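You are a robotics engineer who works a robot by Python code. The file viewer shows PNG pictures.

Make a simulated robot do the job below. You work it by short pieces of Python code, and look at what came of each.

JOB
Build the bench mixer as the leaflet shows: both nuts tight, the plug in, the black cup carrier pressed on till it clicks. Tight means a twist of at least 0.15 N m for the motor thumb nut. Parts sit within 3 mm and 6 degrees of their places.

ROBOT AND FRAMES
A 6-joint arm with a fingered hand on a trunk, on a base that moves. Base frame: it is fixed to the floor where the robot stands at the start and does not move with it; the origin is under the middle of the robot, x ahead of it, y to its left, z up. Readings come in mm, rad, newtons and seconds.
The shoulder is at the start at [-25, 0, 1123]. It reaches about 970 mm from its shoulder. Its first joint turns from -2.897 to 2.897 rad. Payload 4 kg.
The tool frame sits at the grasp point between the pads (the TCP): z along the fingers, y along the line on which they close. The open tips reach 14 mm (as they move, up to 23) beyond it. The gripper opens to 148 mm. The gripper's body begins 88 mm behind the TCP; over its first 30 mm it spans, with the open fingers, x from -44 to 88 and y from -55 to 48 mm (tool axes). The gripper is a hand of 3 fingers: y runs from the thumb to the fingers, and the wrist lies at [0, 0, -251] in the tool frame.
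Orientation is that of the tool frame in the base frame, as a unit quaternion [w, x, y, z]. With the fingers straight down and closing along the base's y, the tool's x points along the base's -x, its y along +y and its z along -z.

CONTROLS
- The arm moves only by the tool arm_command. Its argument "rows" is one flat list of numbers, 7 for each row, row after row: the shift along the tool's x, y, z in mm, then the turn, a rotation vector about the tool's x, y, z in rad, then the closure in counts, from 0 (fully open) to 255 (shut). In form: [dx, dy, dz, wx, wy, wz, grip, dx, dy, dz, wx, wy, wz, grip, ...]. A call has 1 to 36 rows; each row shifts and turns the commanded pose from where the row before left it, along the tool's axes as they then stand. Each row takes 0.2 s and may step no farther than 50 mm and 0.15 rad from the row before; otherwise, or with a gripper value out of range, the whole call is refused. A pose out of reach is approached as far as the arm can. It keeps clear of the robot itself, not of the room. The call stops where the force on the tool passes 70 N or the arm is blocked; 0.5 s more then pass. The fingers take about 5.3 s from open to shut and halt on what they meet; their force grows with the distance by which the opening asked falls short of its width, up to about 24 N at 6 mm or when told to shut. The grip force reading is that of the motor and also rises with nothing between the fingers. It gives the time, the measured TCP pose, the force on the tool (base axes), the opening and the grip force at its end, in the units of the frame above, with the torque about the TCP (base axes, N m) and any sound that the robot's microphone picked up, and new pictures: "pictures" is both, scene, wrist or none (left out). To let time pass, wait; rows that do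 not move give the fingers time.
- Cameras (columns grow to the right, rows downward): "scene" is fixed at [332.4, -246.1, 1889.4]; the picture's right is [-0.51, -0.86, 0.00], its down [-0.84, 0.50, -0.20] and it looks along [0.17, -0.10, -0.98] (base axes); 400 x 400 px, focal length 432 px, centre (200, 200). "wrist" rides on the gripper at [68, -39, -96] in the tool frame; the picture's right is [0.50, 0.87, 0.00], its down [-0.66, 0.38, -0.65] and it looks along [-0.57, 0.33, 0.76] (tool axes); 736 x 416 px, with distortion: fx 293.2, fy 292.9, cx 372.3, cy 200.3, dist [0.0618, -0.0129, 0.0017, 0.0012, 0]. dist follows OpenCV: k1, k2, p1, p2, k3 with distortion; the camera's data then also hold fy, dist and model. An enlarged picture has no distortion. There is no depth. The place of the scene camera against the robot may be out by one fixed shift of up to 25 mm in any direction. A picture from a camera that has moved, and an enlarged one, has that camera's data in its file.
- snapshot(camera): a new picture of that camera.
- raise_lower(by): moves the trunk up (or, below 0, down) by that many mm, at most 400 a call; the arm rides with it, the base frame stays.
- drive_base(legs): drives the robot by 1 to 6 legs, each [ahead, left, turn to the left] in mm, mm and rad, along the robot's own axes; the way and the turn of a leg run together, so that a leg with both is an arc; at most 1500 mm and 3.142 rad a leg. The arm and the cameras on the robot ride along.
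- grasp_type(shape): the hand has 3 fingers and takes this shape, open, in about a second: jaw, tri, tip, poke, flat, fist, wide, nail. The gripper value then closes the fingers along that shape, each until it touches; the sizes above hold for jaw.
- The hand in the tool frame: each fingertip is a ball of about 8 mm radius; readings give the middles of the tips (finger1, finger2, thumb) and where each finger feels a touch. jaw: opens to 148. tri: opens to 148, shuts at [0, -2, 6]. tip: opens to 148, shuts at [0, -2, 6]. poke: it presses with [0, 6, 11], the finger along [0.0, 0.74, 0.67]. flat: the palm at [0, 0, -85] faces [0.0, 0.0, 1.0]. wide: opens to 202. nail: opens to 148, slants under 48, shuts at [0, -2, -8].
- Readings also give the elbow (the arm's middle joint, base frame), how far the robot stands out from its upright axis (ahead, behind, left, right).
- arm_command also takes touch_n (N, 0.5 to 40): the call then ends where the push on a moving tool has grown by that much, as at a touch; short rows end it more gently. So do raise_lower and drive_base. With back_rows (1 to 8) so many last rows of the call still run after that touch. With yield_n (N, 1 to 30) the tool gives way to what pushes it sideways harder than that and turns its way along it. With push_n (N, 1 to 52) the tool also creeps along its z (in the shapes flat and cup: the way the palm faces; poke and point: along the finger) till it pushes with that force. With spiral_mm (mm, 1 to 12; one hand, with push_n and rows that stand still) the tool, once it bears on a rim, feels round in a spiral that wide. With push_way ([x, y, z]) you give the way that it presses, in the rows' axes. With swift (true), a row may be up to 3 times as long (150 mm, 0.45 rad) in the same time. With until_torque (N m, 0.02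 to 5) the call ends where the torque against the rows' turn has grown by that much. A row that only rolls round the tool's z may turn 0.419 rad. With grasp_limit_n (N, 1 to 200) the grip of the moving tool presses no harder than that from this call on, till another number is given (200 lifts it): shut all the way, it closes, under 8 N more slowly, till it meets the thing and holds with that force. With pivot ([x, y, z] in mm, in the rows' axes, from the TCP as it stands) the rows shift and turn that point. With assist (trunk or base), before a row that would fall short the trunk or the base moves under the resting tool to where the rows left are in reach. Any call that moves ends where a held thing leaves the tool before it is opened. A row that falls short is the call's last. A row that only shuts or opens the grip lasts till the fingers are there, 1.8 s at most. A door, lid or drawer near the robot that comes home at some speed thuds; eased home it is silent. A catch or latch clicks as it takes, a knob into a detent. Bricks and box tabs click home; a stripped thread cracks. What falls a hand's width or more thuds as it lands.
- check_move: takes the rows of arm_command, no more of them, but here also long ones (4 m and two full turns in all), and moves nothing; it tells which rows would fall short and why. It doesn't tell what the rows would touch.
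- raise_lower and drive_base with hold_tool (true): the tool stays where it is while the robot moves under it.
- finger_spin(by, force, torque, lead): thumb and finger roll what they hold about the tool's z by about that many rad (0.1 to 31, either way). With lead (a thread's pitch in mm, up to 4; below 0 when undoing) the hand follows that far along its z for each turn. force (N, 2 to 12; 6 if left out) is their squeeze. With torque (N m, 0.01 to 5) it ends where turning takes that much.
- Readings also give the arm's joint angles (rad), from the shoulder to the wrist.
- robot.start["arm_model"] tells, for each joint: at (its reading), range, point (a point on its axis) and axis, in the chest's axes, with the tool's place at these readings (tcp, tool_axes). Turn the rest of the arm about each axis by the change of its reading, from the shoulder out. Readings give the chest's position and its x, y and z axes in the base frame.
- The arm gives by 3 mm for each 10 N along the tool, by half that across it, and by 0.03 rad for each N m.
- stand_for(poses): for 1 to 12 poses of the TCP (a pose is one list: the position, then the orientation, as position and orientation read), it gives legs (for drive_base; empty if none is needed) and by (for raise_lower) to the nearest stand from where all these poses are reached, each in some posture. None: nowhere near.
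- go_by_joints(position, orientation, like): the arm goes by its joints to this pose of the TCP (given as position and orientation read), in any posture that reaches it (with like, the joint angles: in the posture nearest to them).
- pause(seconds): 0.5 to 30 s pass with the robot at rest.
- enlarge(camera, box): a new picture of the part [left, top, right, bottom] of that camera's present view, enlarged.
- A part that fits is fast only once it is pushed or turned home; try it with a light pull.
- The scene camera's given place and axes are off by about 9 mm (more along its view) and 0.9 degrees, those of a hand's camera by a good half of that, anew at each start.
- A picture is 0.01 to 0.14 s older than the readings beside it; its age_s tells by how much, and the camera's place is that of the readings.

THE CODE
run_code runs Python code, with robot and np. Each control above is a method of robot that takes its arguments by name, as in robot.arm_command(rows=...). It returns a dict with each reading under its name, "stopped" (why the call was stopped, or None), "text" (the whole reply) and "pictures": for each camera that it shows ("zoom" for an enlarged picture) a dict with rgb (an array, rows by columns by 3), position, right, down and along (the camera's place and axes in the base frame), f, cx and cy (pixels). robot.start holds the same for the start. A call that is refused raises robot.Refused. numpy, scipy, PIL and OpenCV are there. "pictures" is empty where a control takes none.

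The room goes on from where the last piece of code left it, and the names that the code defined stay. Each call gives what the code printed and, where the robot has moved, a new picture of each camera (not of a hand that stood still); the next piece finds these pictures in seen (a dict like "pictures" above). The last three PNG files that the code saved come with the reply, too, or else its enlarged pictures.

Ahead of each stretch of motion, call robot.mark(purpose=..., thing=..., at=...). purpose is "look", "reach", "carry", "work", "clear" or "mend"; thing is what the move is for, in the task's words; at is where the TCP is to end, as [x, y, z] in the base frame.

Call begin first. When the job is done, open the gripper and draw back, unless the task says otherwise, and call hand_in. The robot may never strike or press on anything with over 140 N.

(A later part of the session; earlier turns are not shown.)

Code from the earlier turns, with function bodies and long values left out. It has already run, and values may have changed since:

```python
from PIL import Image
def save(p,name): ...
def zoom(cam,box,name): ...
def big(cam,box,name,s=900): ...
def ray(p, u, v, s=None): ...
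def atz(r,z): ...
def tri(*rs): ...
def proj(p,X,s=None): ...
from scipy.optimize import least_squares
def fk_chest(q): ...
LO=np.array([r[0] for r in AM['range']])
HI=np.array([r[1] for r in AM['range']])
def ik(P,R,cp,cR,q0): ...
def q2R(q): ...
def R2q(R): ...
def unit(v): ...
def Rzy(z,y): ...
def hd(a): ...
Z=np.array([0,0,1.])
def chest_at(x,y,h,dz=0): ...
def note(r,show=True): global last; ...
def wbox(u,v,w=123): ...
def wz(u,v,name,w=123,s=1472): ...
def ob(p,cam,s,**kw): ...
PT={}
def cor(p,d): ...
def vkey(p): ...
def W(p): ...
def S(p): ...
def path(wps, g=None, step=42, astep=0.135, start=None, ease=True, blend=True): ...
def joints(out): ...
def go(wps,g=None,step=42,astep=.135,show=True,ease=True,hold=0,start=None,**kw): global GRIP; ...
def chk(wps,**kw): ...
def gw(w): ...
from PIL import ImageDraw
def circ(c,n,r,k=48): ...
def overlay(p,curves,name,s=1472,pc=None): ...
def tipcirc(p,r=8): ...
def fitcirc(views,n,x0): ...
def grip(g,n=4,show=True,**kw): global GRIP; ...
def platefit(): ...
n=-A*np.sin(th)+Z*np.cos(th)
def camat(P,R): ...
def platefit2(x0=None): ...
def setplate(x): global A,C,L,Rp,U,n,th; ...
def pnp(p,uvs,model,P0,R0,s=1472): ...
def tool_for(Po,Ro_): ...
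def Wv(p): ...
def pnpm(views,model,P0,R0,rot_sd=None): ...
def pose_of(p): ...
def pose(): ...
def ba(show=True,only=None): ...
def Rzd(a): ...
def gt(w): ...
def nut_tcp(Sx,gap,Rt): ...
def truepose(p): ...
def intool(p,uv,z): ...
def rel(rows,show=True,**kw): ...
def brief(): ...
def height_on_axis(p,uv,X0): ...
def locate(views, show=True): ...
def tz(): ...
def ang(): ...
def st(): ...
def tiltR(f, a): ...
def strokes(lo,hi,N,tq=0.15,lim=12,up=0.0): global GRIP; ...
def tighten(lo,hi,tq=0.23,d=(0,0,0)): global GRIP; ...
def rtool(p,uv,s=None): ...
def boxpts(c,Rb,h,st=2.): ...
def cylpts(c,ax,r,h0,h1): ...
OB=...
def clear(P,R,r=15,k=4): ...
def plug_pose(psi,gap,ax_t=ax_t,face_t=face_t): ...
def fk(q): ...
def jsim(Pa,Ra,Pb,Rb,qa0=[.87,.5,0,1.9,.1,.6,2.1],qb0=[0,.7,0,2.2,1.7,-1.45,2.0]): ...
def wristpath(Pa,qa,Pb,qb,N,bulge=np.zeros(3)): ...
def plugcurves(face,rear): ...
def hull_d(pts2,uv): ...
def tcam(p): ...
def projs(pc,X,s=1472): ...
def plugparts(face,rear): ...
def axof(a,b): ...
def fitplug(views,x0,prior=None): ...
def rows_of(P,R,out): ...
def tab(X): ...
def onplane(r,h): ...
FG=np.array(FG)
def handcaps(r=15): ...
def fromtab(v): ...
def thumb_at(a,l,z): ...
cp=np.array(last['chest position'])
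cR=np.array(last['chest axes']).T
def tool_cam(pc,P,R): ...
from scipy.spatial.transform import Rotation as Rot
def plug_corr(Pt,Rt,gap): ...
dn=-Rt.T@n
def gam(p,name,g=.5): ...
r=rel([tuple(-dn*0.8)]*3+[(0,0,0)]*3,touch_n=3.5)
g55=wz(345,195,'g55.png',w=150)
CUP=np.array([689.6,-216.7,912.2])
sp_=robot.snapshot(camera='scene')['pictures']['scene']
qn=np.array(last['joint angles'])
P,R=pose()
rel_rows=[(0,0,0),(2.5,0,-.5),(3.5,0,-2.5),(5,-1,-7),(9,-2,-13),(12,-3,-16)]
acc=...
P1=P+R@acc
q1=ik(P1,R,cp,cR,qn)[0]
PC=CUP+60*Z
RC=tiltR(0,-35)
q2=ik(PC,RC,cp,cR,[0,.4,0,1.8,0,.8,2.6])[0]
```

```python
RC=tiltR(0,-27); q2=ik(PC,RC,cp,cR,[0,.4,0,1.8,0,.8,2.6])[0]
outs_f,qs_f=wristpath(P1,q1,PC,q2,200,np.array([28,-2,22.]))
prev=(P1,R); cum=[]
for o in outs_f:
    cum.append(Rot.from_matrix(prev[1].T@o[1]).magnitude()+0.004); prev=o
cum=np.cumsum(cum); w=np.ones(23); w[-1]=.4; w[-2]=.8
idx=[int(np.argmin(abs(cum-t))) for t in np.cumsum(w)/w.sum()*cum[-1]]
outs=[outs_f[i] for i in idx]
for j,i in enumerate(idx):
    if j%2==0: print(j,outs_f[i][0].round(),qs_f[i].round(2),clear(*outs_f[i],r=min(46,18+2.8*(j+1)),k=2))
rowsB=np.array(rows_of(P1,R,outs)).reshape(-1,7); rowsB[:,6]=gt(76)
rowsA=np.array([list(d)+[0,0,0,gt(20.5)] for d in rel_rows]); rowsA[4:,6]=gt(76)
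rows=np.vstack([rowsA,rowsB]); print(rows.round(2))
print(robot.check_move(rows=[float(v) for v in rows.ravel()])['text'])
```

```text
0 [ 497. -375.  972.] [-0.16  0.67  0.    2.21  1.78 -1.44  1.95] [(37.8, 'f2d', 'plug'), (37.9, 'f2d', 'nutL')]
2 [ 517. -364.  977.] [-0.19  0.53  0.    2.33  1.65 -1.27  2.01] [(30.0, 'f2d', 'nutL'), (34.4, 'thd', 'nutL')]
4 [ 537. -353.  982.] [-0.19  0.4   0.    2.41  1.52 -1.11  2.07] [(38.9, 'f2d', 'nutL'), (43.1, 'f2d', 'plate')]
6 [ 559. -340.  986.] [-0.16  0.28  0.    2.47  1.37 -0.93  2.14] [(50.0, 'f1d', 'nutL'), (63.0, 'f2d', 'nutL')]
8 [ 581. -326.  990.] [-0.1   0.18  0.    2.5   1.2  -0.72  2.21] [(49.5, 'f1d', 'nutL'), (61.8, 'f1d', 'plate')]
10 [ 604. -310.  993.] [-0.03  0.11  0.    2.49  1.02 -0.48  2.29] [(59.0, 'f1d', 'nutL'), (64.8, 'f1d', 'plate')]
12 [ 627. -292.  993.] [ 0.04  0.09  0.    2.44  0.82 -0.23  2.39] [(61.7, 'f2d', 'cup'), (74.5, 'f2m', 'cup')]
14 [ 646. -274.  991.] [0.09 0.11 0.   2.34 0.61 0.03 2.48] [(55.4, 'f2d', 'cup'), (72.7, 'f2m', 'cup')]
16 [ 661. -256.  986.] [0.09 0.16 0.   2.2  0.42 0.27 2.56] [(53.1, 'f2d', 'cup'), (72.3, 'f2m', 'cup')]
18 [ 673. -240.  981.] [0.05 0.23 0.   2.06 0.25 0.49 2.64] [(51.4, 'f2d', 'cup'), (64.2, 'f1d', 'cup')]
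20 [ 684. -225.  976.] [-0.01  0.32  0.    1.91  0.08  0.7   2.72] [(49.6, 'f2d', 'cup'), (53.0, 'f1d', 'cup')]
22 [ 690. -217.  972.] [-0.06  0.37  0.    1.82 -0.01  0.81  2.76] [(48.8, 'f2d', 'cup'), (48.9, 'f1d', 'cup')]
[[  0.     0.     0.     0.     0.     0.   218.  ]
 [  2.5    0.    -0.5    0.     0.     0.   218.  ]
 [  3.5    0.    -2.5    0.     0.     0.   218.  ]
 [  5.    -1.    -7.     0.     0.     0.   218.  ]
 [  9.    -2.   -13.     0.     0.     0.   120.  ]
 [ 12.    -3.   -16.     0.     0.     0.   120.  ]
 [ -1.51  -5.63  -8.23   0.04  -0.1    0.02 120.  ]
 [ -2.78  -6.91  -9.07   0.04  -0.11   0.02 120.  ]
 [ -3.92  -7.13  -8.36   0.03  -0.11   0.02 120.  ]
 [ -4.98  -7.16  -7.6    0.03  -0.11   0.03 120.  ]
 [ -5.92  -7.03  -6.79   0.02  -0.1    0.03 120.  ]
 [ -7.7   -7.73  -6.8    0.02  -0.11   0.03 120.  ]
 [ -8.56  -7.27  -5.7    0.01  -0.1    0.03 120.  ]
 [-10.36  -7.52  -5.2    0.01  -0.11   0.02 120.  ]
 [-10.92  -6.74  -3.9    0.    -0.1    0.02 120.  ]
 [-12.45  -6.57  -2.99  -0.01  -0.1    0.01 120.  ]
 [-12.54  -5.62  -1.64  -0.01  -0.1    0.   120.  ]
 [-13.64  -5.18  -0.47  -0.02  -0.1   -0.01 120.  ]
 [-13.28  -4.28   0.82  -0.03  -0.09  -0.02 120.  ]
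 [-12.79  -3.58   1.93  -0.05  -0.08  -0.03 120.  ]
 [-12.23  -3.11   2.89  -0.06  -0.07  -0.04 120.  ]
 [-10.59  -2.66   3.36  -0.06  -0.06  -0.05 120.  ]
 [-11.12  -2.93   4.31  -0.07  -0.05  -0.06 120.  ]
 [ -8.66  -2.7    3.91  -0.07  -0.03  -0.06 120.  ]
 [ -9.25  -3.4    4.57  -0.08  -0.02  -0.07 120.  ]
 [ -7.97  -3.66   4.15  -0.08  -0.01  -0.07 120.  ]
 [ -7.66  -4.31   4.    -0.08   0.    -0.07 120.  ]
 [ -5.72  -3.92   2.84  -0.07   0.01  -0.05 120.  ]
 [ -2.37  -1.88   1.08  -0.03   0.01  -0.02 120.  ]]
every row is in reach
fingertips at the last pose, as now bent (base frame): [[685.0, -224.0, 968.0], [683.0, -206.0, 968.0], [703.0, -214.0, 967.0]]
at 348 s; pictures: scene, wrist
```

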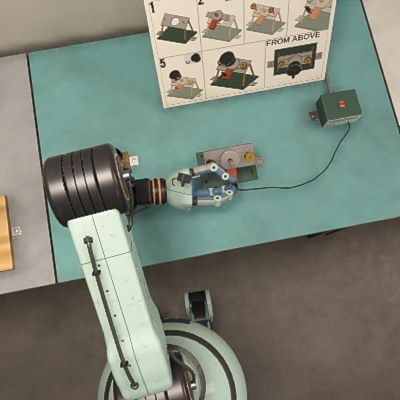

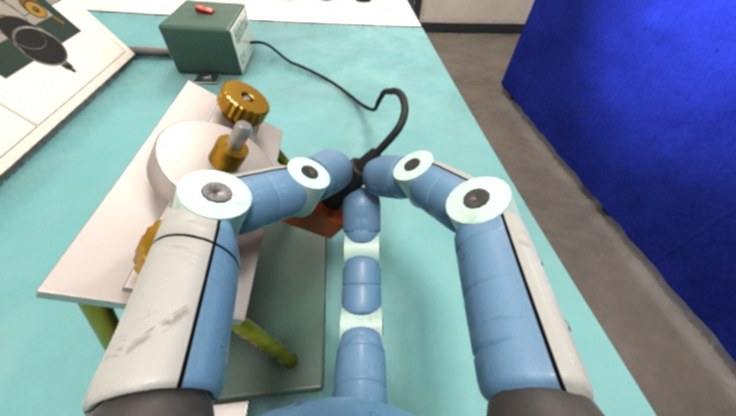

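```python
rowsA[0,0]=0.4
robot.mark(purpose='clear',thing='plug',at=[float(v) for v in P1])
r=note(robot.arm_command(rows=[float(v) for v in rowsA.ravel()]),True); GRIP=gt(76)
g56=wz(320,170,'g56.png',w=250)
```

```text
time_s: 350.2
position: [488.1, -377.0, 969.2]
orientation: [-0.467, -0.236, 0.708, -0.475]
wrist_force: [-0.1, 0.7, -0.1]
torque: [-0.02, -0.03, 0.0]
gripper_width: 76.7
grasp_force: 0.0
shape: tip
fingertips: [[39.7, 23.2, 5.9], [-39.4, 23.5, 5.5], [0.0, -47.0, 5.4]]
joint angles: [-0.147, 0.731, 0.0, 2.157, 1.836, -1.508, 1.932]
elbow: [517.0, -143.7, 1333.7]
joints allow a turn about the tool's z of: [1.047, -4.887]
trunk travel left (down, up): [-273.0, 44.0]
robot x, y, heading: [238.1, -87.1, -0.346]
stands out: [410.0, 279.0, 361.0, 260.0]
chest position: [187.2, -68.7, 1125.6]
chest axes: [[0.9328, -0.3343, -0.1343], [0.3374, 0.9414, 0.0001], [0.1264, -0.0454, 0.9909]]
at 350 s; pictures: scene, wrist, g56.png
```

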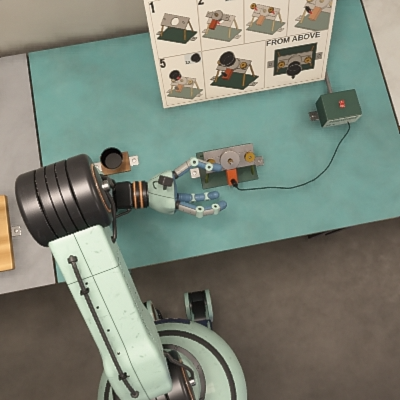

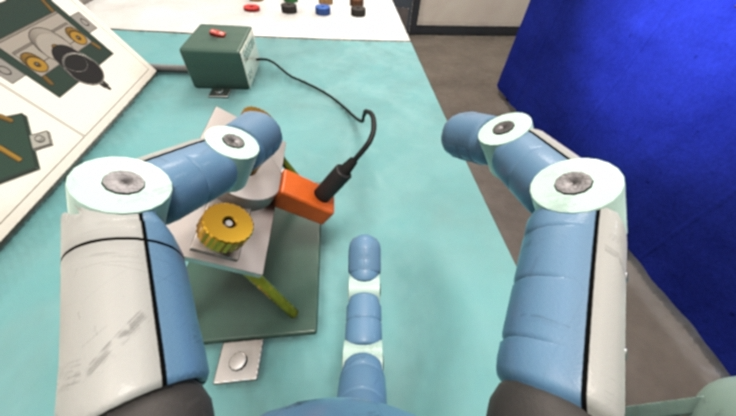

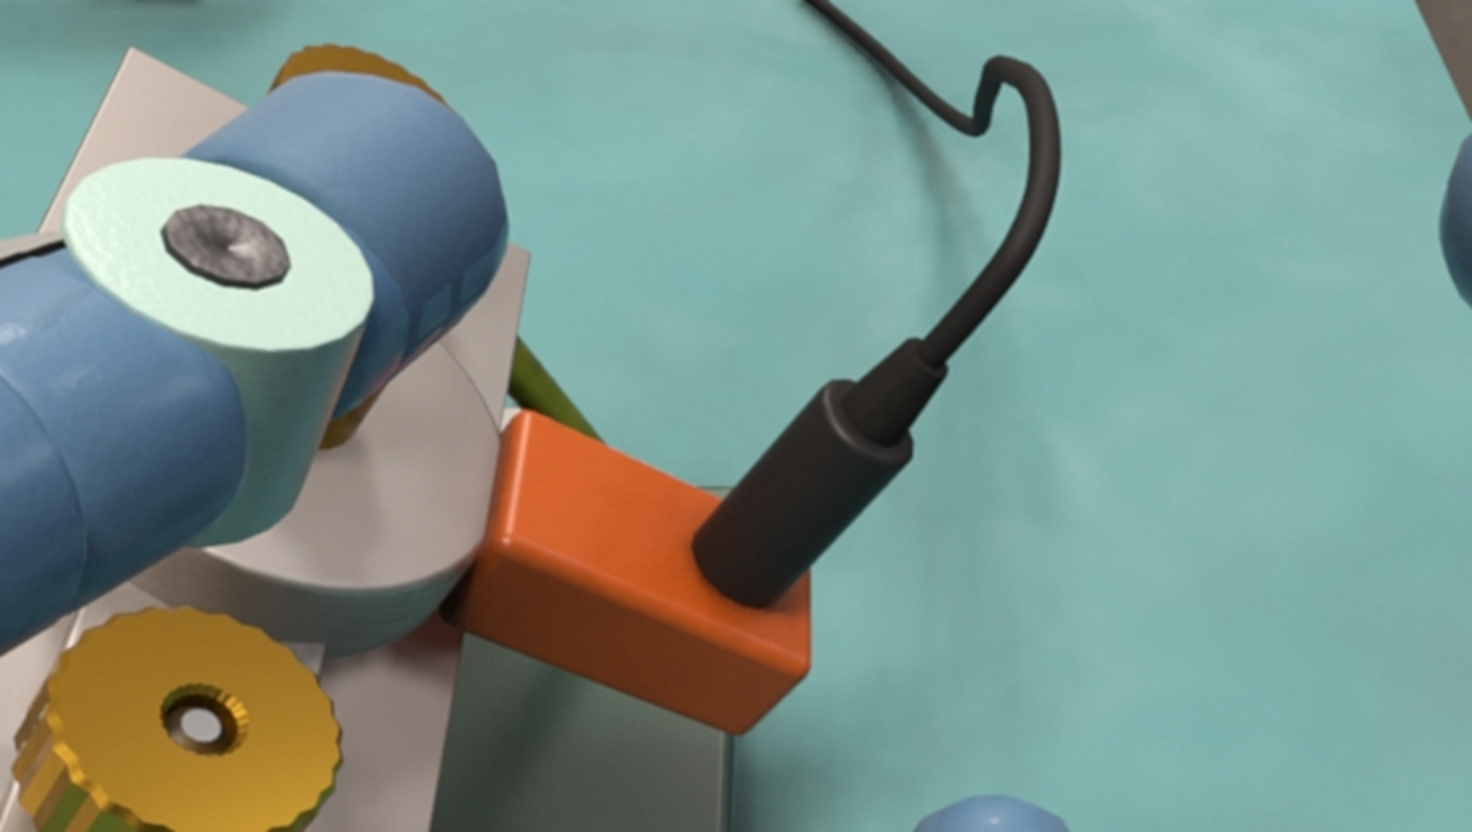

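```python
P1,R=pose(); q1=ik(P1,R,cp,cR,last['joint angles'])[0]
def wp2(Pa,qa,Pb,qb,N,off):
    out=[]; qs=[]; q=np.array(qa,float)
    for t in np.linspace(0,1,N+1)[1:]:
        Pt_=Pa+(Pb-Pa)*t+off(t); w=qa[4:]+(qb[4:]-qa[4:])*t
        s=least_squares(lambda x:fk(np.r_[x[0],x[1],0,x[2],w])[0]-Pt_,q[[0,1,3]])
        q=np.r_[s.x[0],s.x[1],0,s.x[2],w]; qs.append(q); out.append(fk(q))
    return out,qs
outs_f,qs_f=wp2(P1,q1,PC,q2,200,lambda t:np.array([28,0,32.])*np.sin(np.pi*t)+np.array([-4,6,10.])*np.sin(2*np.pi*t))
prev=(P1,R); cum=[]
for o in outs_f:
    cum.append(Rot.from_matrix(prev[1].T@o[1]).magnitude()+0.004); prev=o
cum=np.cumsum(cum); w=np.ones(24); w[0]=.5; w[-1]=.4; w[-2]=.8
idx=[int(np.argmin(abs(cum-t))) for t in np.cumsum(w)/w.sum()*cum[-1]]
outs=[outs_f[i] for i in idx]
print(clear(P1,R,46,2))
for j,i in enumerate(idx):
    if j<8 or j%2==0: print(j,outs_f[i][0].round(),qs_f[i].round(2),clear(*outs_f[i],r=46,k=2))
rowsB=rows_of(P1,R,outs)
print(robot.check_move(rows=rowsB)['text'])
zc=big('scene',[85,130,145,190],'zc.png',1000)
overlay(zc,[circ(CUP,Z,27.2),circ(CUP-30*Z,Z,21)],'zc.png',s=1000,pc=S(zc))
```

```text
[(33.2, 'f2d', 'box'), (35.9, 'thd', 'shaft')]
0 [ 492. -374.  973.] [-0.16  0.7   0.    2.19  1.81 -1.47  1.94] [(37.8, 'f2d', 'box'), (38.0, 'thd', 'nutL')]
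1 [ 500. -368.  978.] [-0.18  0.63  0.    2.26  1.75 -1.4   1.97] [(36.4, 'f2d', 'plate'), (40.0, 'thd', 'nutL')]
2 [ 509. -361.  983.] [-0.2   0.54  0.    2.32  1.69 -1.32  2.  ] [(35.8, 'f2d', 'plate'), (39.1, 'f2d', 'nutL')]
3 [ 517. -356.  988.] [-0.21  0.48  0.    2.37  1.63 -1.25  2.02] [(40.2, 'f2d', 'plate'), (41.2, 'f2d', 'nutL')]
4 [ 527. -349.  993.] [-0.21  0.4   0.    2.42  1.57 -1.17  2.05] [(47.4, 'f2d', 'nutL'), (49.2, 'f2d', 'plate')]
5 [ 536. -343.  997.] [-0.21  0.33  0.    2.46  1.5  -1.09  2.08] [(56.2, 'f2d', 'nutL'), (60.0, 'f2d', 'plate')]
6 [ 547. -336. 1001.] [-0.2   0.26  0.    2.5   1.43 -1.    2.11] [(68.2, 'f2d', 'nutL'), (72.5, 'f2d', 'plate')]
7 [ 557. -329. 1004.] [-0.17  0.2   0.    2.52  1.35 -0.9   2.15] [(69.8, 'f1d', 'nutL'), (80.8, 'f2d', 'nutL')]
8 [ 569. -323. 1007.] [-0.15  0.15  0.    2.53  1.27 -0.8   2.18] [(66.9, 'f1d', 'nutL'), (81.4, 'f1d', 'plate')]
10 [ 593. -309. 1007.] [-0.07  0.08  0.    2.53  1.1  -0.58  2.26] [(67.0, 'f1d', 'nutL'), (76.4, 'f1d', 'plate')]
12 [ 618. -296. 1003.] [ 0.01  0.06  0.    2.48  0.9  -0.33  2.35] [(73.0, 'f2d', 'cup'), (77.0, 'f1d', 'nutL')]
14 [ 641. -282.  995.] [ 0.07  0.09  0.    2.38  0.7  -0.08  2.44] [(59.0, 'f2d', 'cup'), (74.6, 'f2m', 'cup')]
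16 [ 659. -268.  987.] [0.1  0.15 0.   2.25 0.51 0.16 2.53] [(51.3, 'f2d', 'cup'), (69.4, 'f2m', 'cup')]
18 [ 671. -252.  980.] [0.08 0.21 0.   2.12 0.33 0.39 2.61] [(48.1, 'f2d', 'cup'), (67.6, 'f2m', 'cup')]
20 [ 681. -235.  976.] [0.03 0.29 0.   1.97 0.16 0.59 2.68] [(47.3, 'f2d', 'cup'), (56.5, 'f1d', 'cup')]
22 [ 688. -220.  973.] [-0.05  0.36  0.    1.84  0.02  0.78  2.75] [(48.5, 'f2d', 'cup'), (49.6, 'f1d', 'cup')]
every row is in reach
fingertips at the last pose, as now bent (base frame): [[671.0, -260.0, 966.0], [662.0, -181.0, 966.0], [736.0, -213.0, 966.0]]
at 350 s; pictures: scene, wrist, zc.png
```

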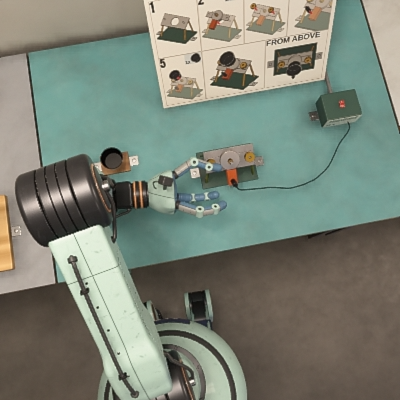

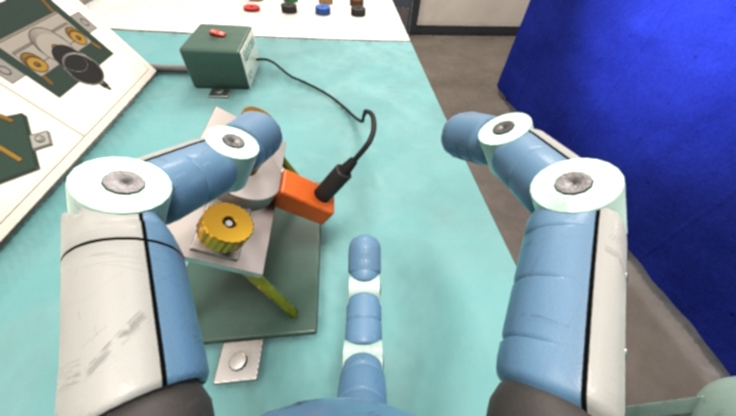

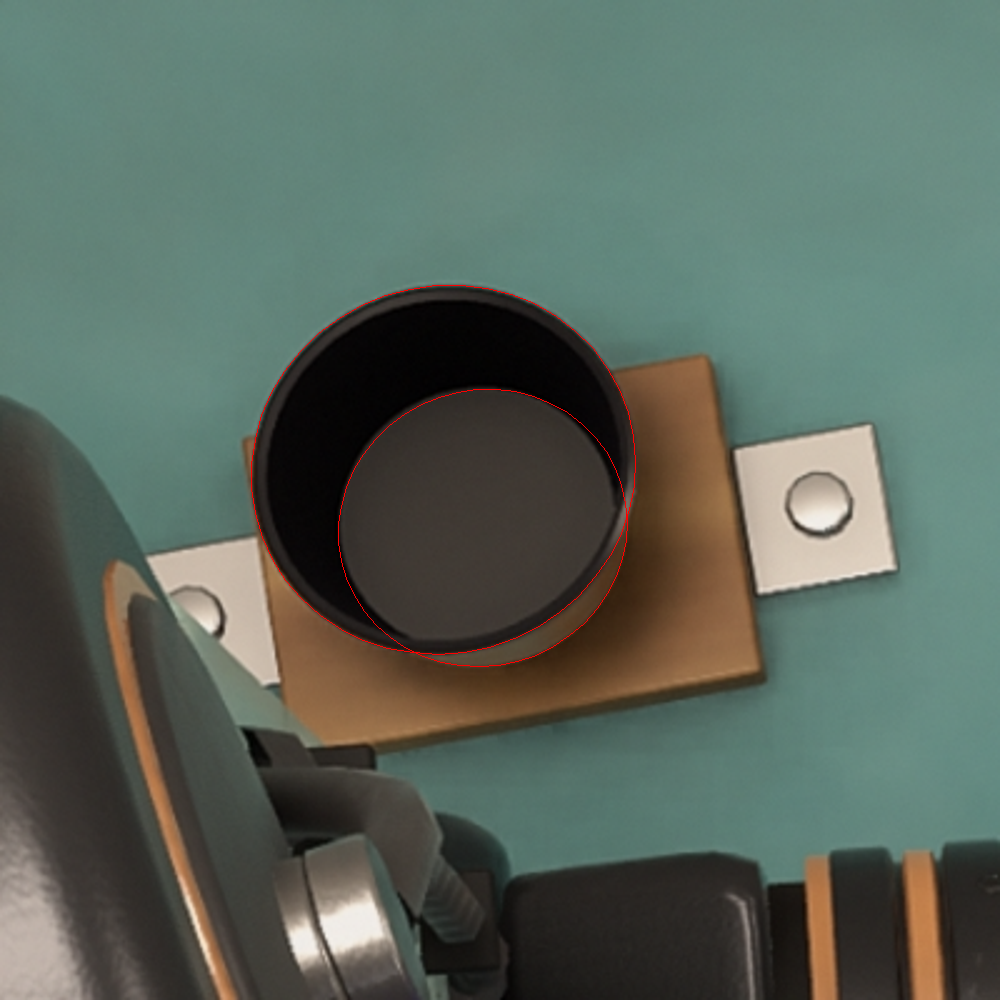

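```python
robot.mark(purpose='reach',thing='black cup carrier',at=[float(v) for v in PC])
r=note(robot.arm_command(rows=rowsB),True)
c57=wz(363,130,'c57.png',w=250)
overlay(c57,[circ(CUP,Z,27.2),circ(CUP-30*Z,Z,21)],'c57o.png')
```

```text
time_s: 355.2
position: [691.2, -217.3, 970.5]
orientation: [0.003, 0.744, -0.668, 0.002]
wrist_force: [0.2, 0.0, -0.4]
torque: [-0.02, -0.02, 0.01]
gripper_width: 77.3
grasp_force: 0.0
shape: tip
fingertips: [[39.7, 23.2, 5.9], [-40.5, 23.4, 5.8], [0.0, -47.0, 5.4]]
joint angles: [-0.061, 0.377, 0.0, 1.815, -0.021, 0.813, 2.766]
elbow: [423.4, -140.2, 1429.6]
joints allow a turn about the tool's z of: [0.175, -5.76]
trunk travel left (down, up): [-273.0, 44.0]
robot x, y, heading: [238.1, -87.1, -0.346]
stands out: [561.0, 279.0, 361.0, 260.0]
chest position: [187.5, -68.6, 1125.6]
chest axes: [[0.9328, -0.3343, -0.1345], [0.3374, 0.9414, -0.0001], [0.1267, -0.0453, 0.9909]]
at 355 s; pictures: scene, wrist, c57.png, c57o.png
```

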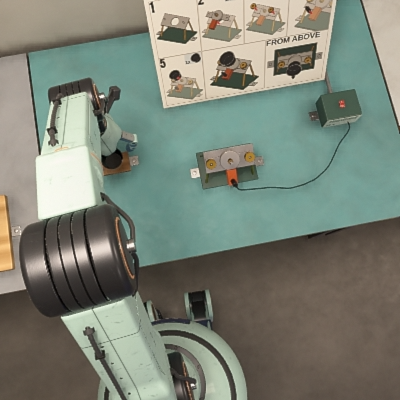

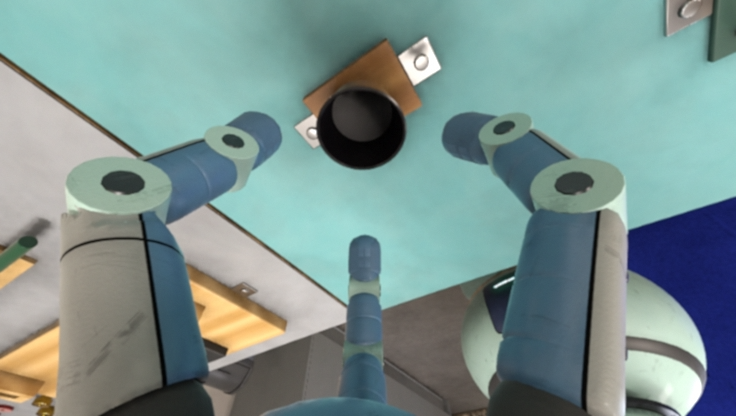

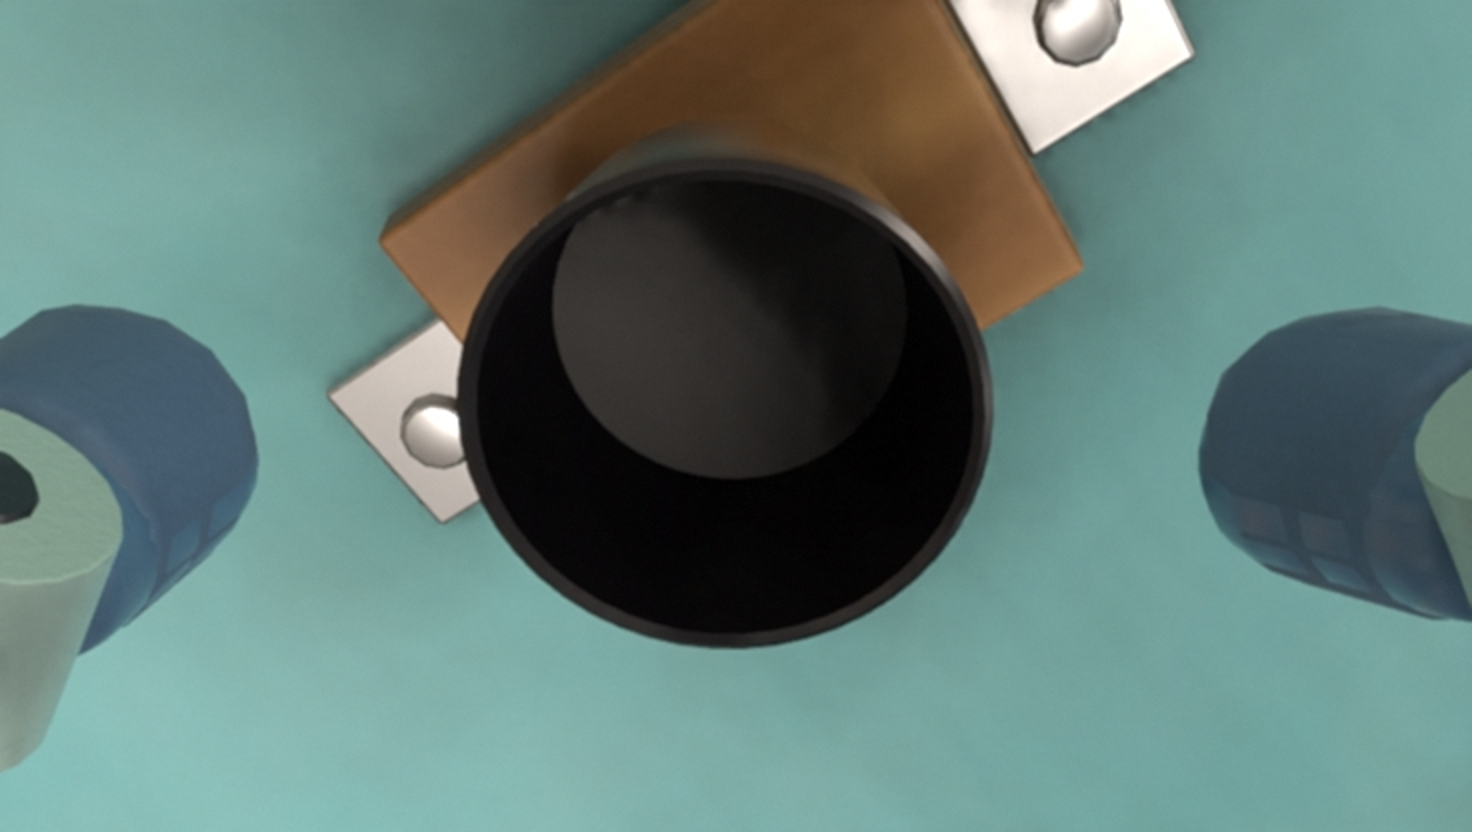

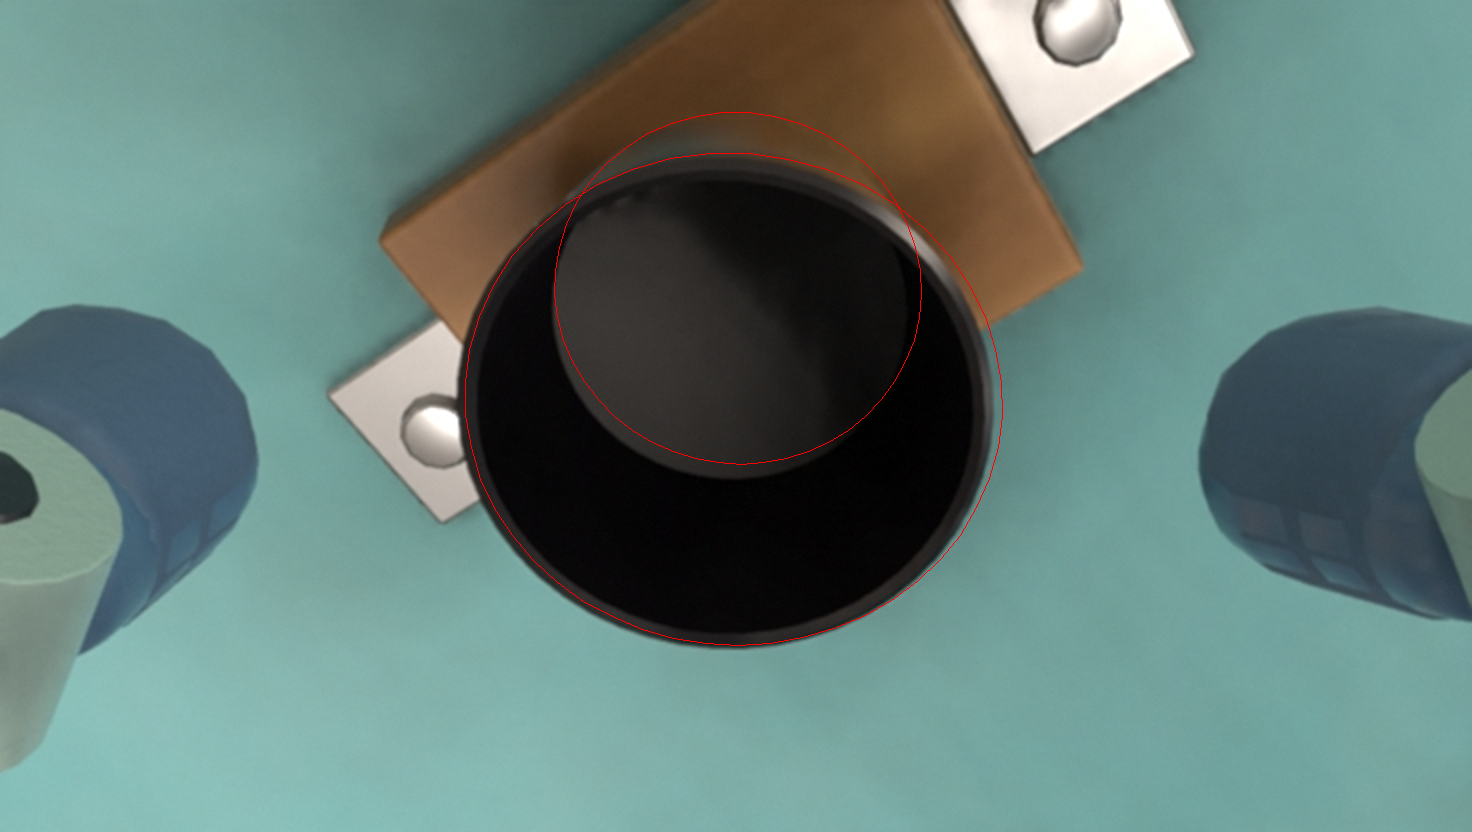

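```python
from scipy.ndimage import map_coordinates, gaussian_filter
def ring(c,ax,r,N=90):
    e1=unit(np.cross(ax,[1,0.3,0.1])); e2=np.cross(ax,e1); t=np.linspace(0,2*np.pi,N,endpoint=False)
    return c+r*(np.cos(t)[:,None]*e1+np.sin(t)[:,None]*e2)
def edges(p,pc,c,ax,r,win=8,sign=0,s=1472,thr=2.,off=0):
    im=np.asarray(p['rgb']).astype(float); k=max(im.shape[:2])/s
    g=gaussian_filter((255*(im/255)**.7).mean(2),.6)
    q=projs(pc,ring(c,ax,r),s); t=np.roll(q,-1,0)-np.roll(q,1,0); nn=np.c_[t[:,1],-t[:,0]]; nn/=np.linalg.norm(nn,axis=1)[:,None]
    nn*=np.sign(((q-q.mean(0))*nn).sum(1))[:,None]
    ss=np.arange(-win,win+.01,.25)+off; out=[]
    for a,b in zip(q,nn):
        pts=(a+ss[:,None]*b)*k-.5
        if pts.min()<1 or pts[:,0].max()>im.shape[1]-2 or pts[:,1].max()>im.shape[0]-2: continue
        tt=np.array([-b[1],b[0]]); v=sum(map_coordinates(g,[(pts+j*tt)[:,1],(pts+j*tt)[:,0]],order=3,prefilter=False) for j in (-2,-1,0,1,2))/5
        d=np.gradient(v,.25); d=np.abs(d) if sign==0 else d*sign; i=np.argmax(d)
        if 0<i<len(ss)-1 and d[i]>thr: out.append(a+ss[i]*b)
    return np.array(out)
def cdist(pc,c,ax,r,pts,s=1472):
    q=projs(pc,ring(c,ax,r,360),s); t=np.roll(q,-1,0)-np.roll(q,1,0); nn=np.c_[t[:,1],-t[:,0]]; nn/=np.linalg.norm(nn,axis=1)[:,None]
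    nn*=np.sign(((q-q.mean(0))*nn).sum(1))[:,None]
    i=np.argmin(((pts[:,None]-q[None])**2).sum(2),1); return ((pts-q[i])*nn[i]).sum(1)
def showpts(p,lists,name,s=1472,g=.6):
    im=np.asarray(p['rgb']).astype(float); im=Image.fromarray((255*(im/255)**g).astype('uint8')); k=s/max(im.size); im=im.resize((int(im.size[0]*k),int(im.size[1]*k)),Image.BICUBIC); d=ImageDraw.Draw(im)
    for l,col in zip(lists,['red','yellow','cyan','magenta']):
        for u,v in l: d.ellipse([u-1.5,v-1.5,u+1.5,v+1.5],fill=col)
    im.save(name)
pc=W(c57)
eo=edges(c57,pc,CUP,Z,27.2,14,+1); es=edges(zc,S(zc),CUP,Z,27.2,8,+1,s=1000)
f=lambda x:np.r_[cdist(pc,x[:3],Z,x[3],eo),cdist(S(zc),x[:3],Z,x[3],es,1000)*.3]
s_=least_squares(f,np.r_[CUP,27.2],loss='soft_l1',diff_step=1e-5); print(s_.x,np.std(s_.fun[:len(eo)]))
CUP2=s_.x[:3]; RO=s_.x[3]
ei=edges(c57,pc,CUP2+.3*Z,Z,25.4,7,+1,thr=1.5); eb=edges(c57,pc,CUP2-27*Z,Z,20.2,10,-1,thr=1.)
showpts(c57,[eo,ei,eb],'e.png')
P,R=pose_of(c57); print(R.T@(CUP2-P), R[:,2])
```

```text
[ 690.087 -215.967  912.432   27.137] 2.600688097672837
[-3.17  -0.311 60.042] [-0.003 -0.007 -1.   ]
at 355 s; pictures: e.png
```

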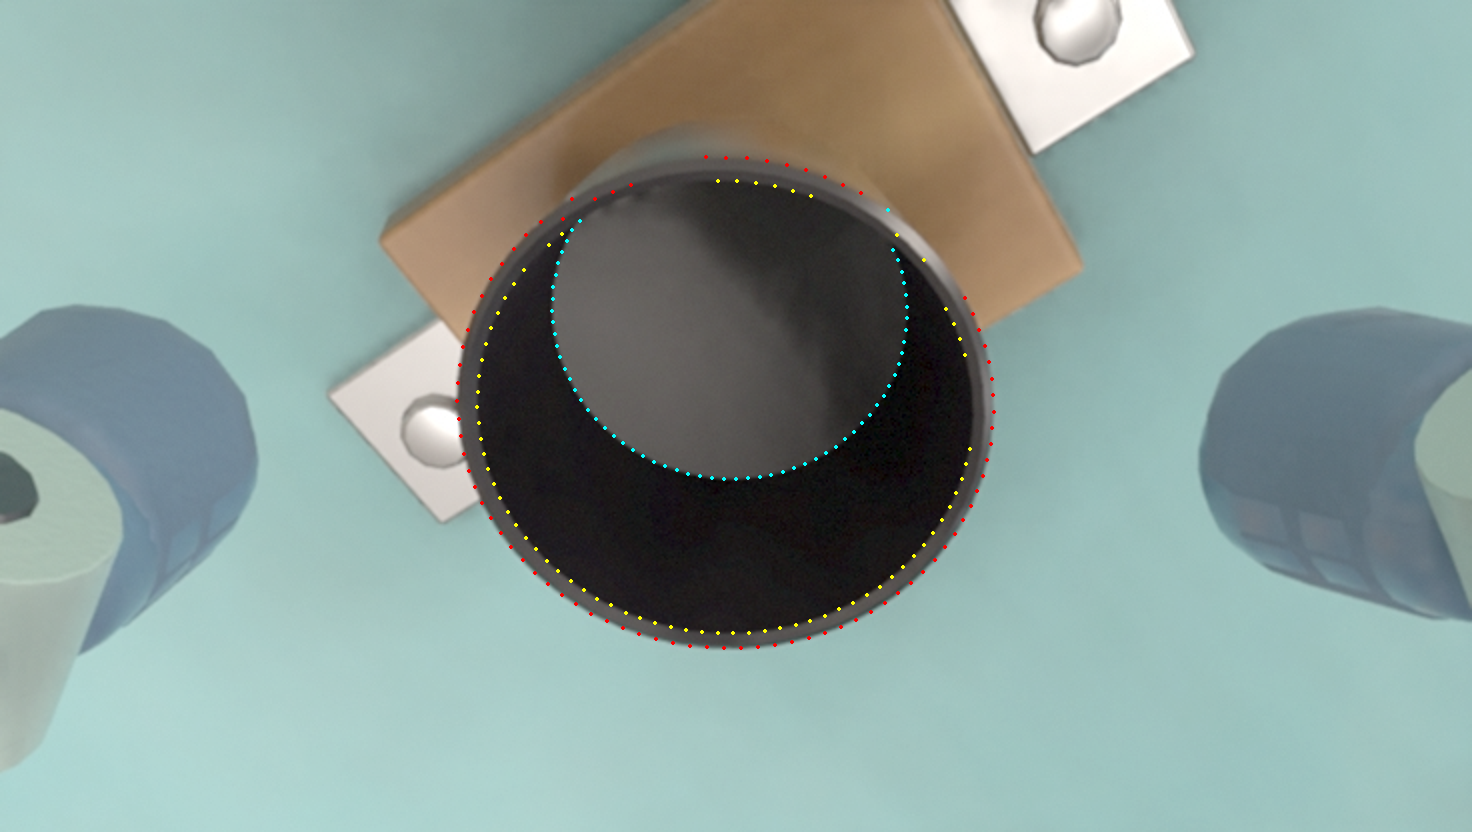

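```python
PG=CUP2-9*Z
robot.mark(purpose='reach',thing='black cup carrier',at=[float(v) for v in PG])
r=go([(PG+28*Z,RC),(PG,RC)],step=14,start=(P,R))
c58=wz(363,195,'c58.png',w=330)
overlay(c58,[circ(CUP2,Z,27.2),circ(CUP2-27*Z,Z,20.2)],'c58o.png')
```

```text
time_s: 356.8
position: [687.6, -214.1, 903.3]
orientation: [-0.001, 0.747, -0.665, -0.002]
wrist_force: [-0.1, 0.4, 0.2]
torque: [-0.01, 0.01, -0.03]
gripper_width: 77.3
grasp_force: 0.1
shape: tip
fingertips: [[39.7, 23.2, 5.9], [-40.5, 23.4, 5.8], [0.0, -47.0, 5.4]]
joint angles: [-0.063, 0.494, 0.0, 1.852, -0.005, 0.665, 2.749]
elbow: [452.5, -153.8, 1403.7]
joints allow a turn about the tool's z of: [0.175, -5.76]
trunk travel left (down, up): [-273.0, 44.0]
robot x, y, heading: [238.1, -87.1, -0.346]
stands out: [559.0, 279.0, 361.0, 260.0]
chest position: [187.3, -68.5, 1125.7]
chest axes: [[0.9328, -0.3343, -0.1344], [0.3374, 0.9414, -0.0001], [0.1265, -0.0453, 0.9909]]
at 357 s; pictures: scene, wrist, c58.png, c58o.png
```

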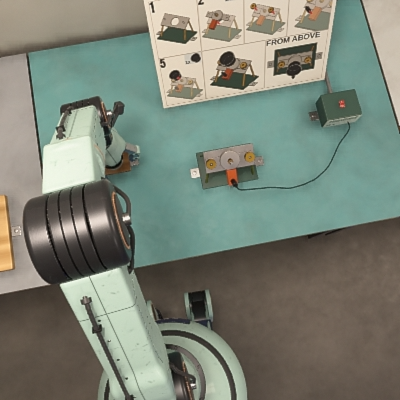

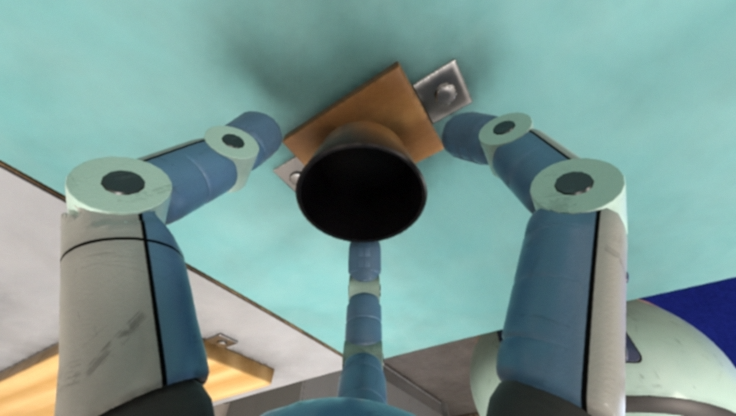

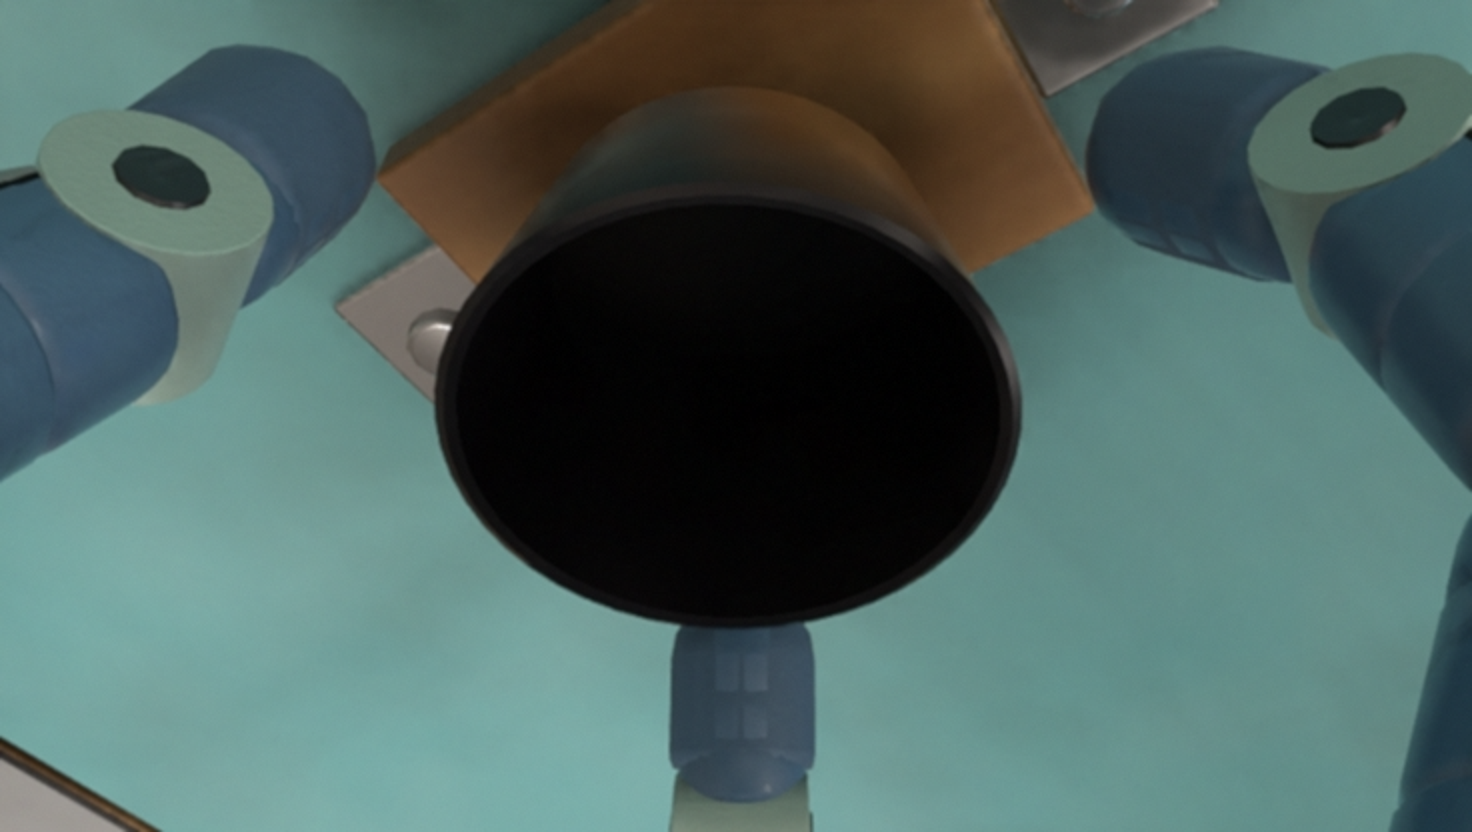

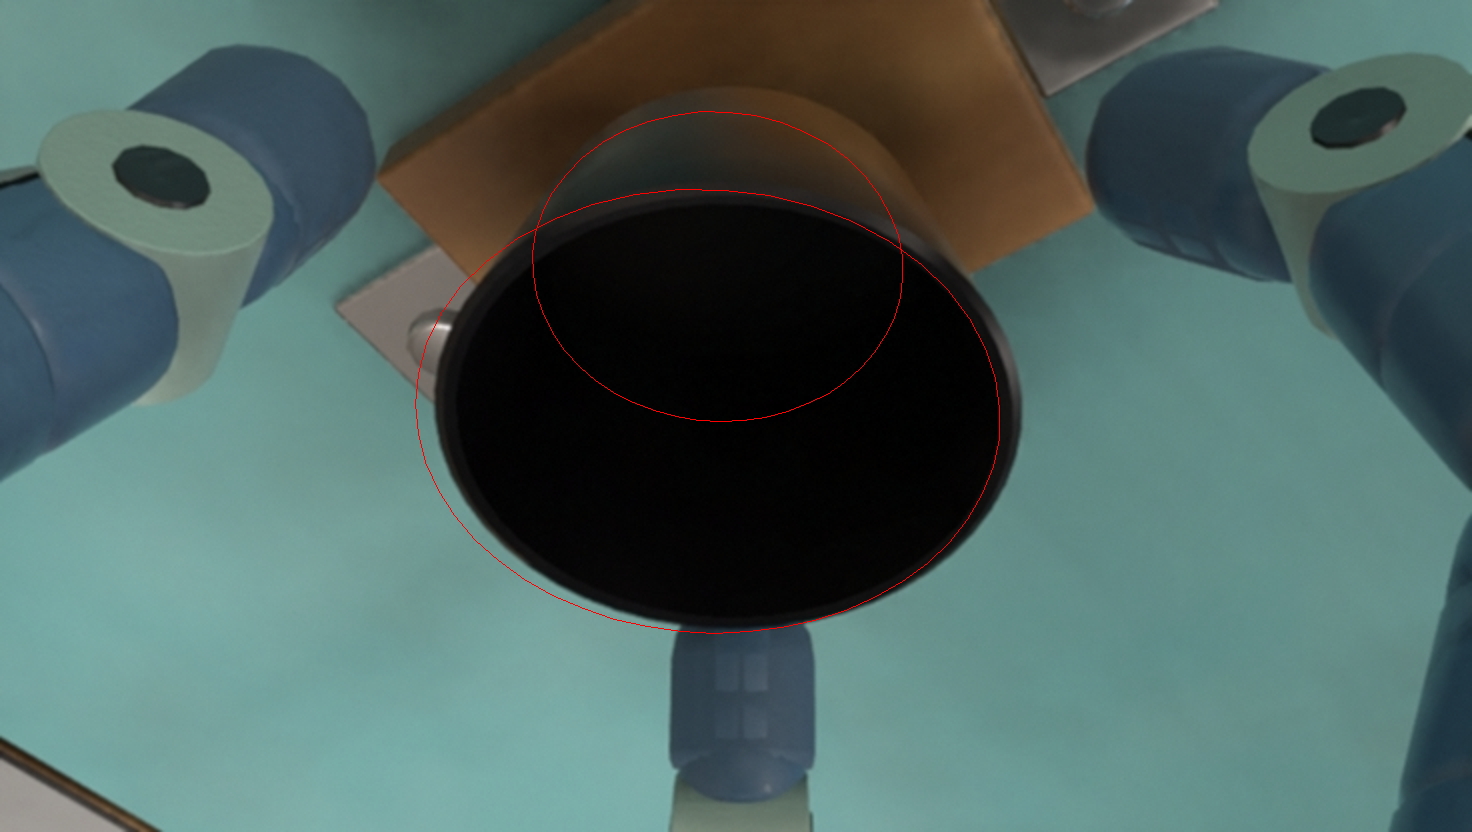

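```python
def tdist(pc,c,ax,r,pts,rm,s=1472):
    X=ring(c,ax,r,360); q=projs(pc,X,s); t=np.roll(q,-1,0)-np.roll(q,1,0); nn=np.c_[t[:,1],-t[:,0]]; nn/=np.linalg.norm(nn,axis=1)[:,None]
    nn*=np.sign(((q-q.mean(0))*nn).sum(1))[:,None]
    k=pc['f']*s/max(pc['rgb'].shape[:2])/((X-pc['position'])@pc['along']); q=q+nn*(rm*k)[:,None]
    i=np.argmin(((pts[:,None]-q[None])**2).sum(2),1); return ((pts-q[i])*nn[i]).sum(1)
def nls(f,x0,h,**kw):
    h=np.array(h,float)
    jac=lambda x:np.array([(f(x+e)-f(x-e))/(2*np.abs(e).max()) for e in np.diag(h)]).T
    s=least_squares(f,np.array(x0,float),jac=jac,loss='soft_l1',x_scale=h,**kw)
    return s.x,s.fun,np.sqrt(np.diag(np.linalg.inv(s.jac.T@s.jac)))
c58=wz(363,182,'c58.png',w=240)
t58=tcam(c58); t57=tcam(c57)
up58=pose_of(c58)[1].T@Z; up57=pose_of(c57)[1].T@Z
c0=np.array([0,0,-9.5])
for win in (25,6):
    eo8=edges(c58,t58,c0,up58,27.2,win,+1,thr=1.2)
    x,fv,sd=nls(lambda x:tdist(t58,x,up58,26.1,eo8,1.0),c0,[.05]*3); c0=x; print(x,np.median(abs(fv)))
ei8=edges(c58,t58,c0,up58,24.9,8,+1,thr=.8)
eb8=edges(c58,t58,c0-29*up58,up58,21,14,0,thr=.5); eb8=eb8[eb8[:,1]<200]
showpts(c58,[eo8,ei8,eb8],'e.png')
def f(x): return np.r_[tdist(t58,x[:3],up58,27.1-x[6],eo8,x[6]),tdist(t58,x[:3],up58,27.1-x[6],ei8,-x[6]),tdist(t57,x[3:6],up57,27.1-x[6],eo,x[6]),tdist(t57,x[3:6],up57,27.1-x[6],ei,-x[6]),tdist(t57,x[3:6]-x[7]*up57,up57,x[8],eb,0)]
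x,fv,sd=nls(f,np.r_[c0,-3,0,60,1,27,20.2],[.05]*9); print(x,sd,np.median(abs(fv)),fv.round(0))
```

```text
[-0.527  0.24  -6.885] 4.1655144302231815
[-0.515  0.182 -6.986] 1.992057648000905
[-0.351  0.121 -7.389 -3.226 -0.331 60.103  0.968 25.213 19.94 ] [0.06  0.04  0.108 0.051 0.026 0.092 0.011 0.092 0.029] 0.7973551918180748 [  6.   5.   3.   1.  -1.  -2.   5.   2.  -0.  -2.  -5.  -6.  -9.  -8.  -6.  -4.  -2.   0.   3.   5.  -3.  -2.  -0.   1.   3.   4.   6.  -4.  -2.
  -2.  -0.   0.   1.   1.   1.   2.   1.   2.   1.   1.   1.  -0.   0.  -1.  -2.  -4.  -3.   2.  -1.  -2.  -4.  -5.  -6.  -7.  -8.  -9.   6.   5.
   5.   4.   4.   3.   2.   3.   2.   2.   3.   3.   3.   2.   4.   4.   5.   5.  -9.  -9.  -7.  -7.  -5.  -4.  -2.  -1.   1.  -1.  -1.  -1.  -1.
  -1.  -1.  -1.  -1.  -1.  -1.  -1.  -1.  -1.  -1.  -0.  -1.  -0.  -1.  -0.  -0.   0.  -0.   0.  -0.   0.   0.   1.   0.   1.   1.   1.   1.   1.
   0.   0.   0.   2.   1.   1.   1.   1.   1.   2.   1.   2. -11. -11. -11.   1. -11.   1.   1.   1.   1.   1.   1.   1.   1.   1.   0.   0.   0.
  -0.  -0.  -0.   0.  -0.   0.  -0.  -0.  -1.  -1.  -1.  -1.  -0.  -1.  -1.  -1.  -1.  -1.   1.   1.   2.   1.   1.   1.   1.   1.   1.   1.   1.
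   1.   1.   1.   0.   1.   0.   0.   0.   0.  -0.  -0.  -0.  -0.  -0.  -0.  -0.  -1.  -1.  -1.  -1.   9.   9.  -1.  -1.  -1.  -1.  -1.  -1.  -1.
  -1.  -1.  -1.  -1.  -1.  -1.  -1.  -1.  -1.  -1.  -1.  -1.  -0.  -0.  -0.  -0.   0.  -0.   1.   0.   0.   1.   1.   1.   1.   1.   1.   1.   1.
   0.   0.   0.   0.   1.   1.  -0.   0.   0.  -0.  -0.  -0.  -0.  -0.  -0.  -0.  -0.  -1.  -0.  -1.  -0.  -0.  -0.  -0.  -0.  -0.  -0.  -0.  -0.
  -0.  -0.  -0.  -0.  -1.  14.  -1.  -0.   0.   0.   1.   0.   1.   0.   0.   0.   0.   0.   0.   0.  -0.   0.   0.   0.   0.   0.   0.   0.   0.
  -0.   0.   0.]
at 357 s; pictures: c58.png, e.png
```

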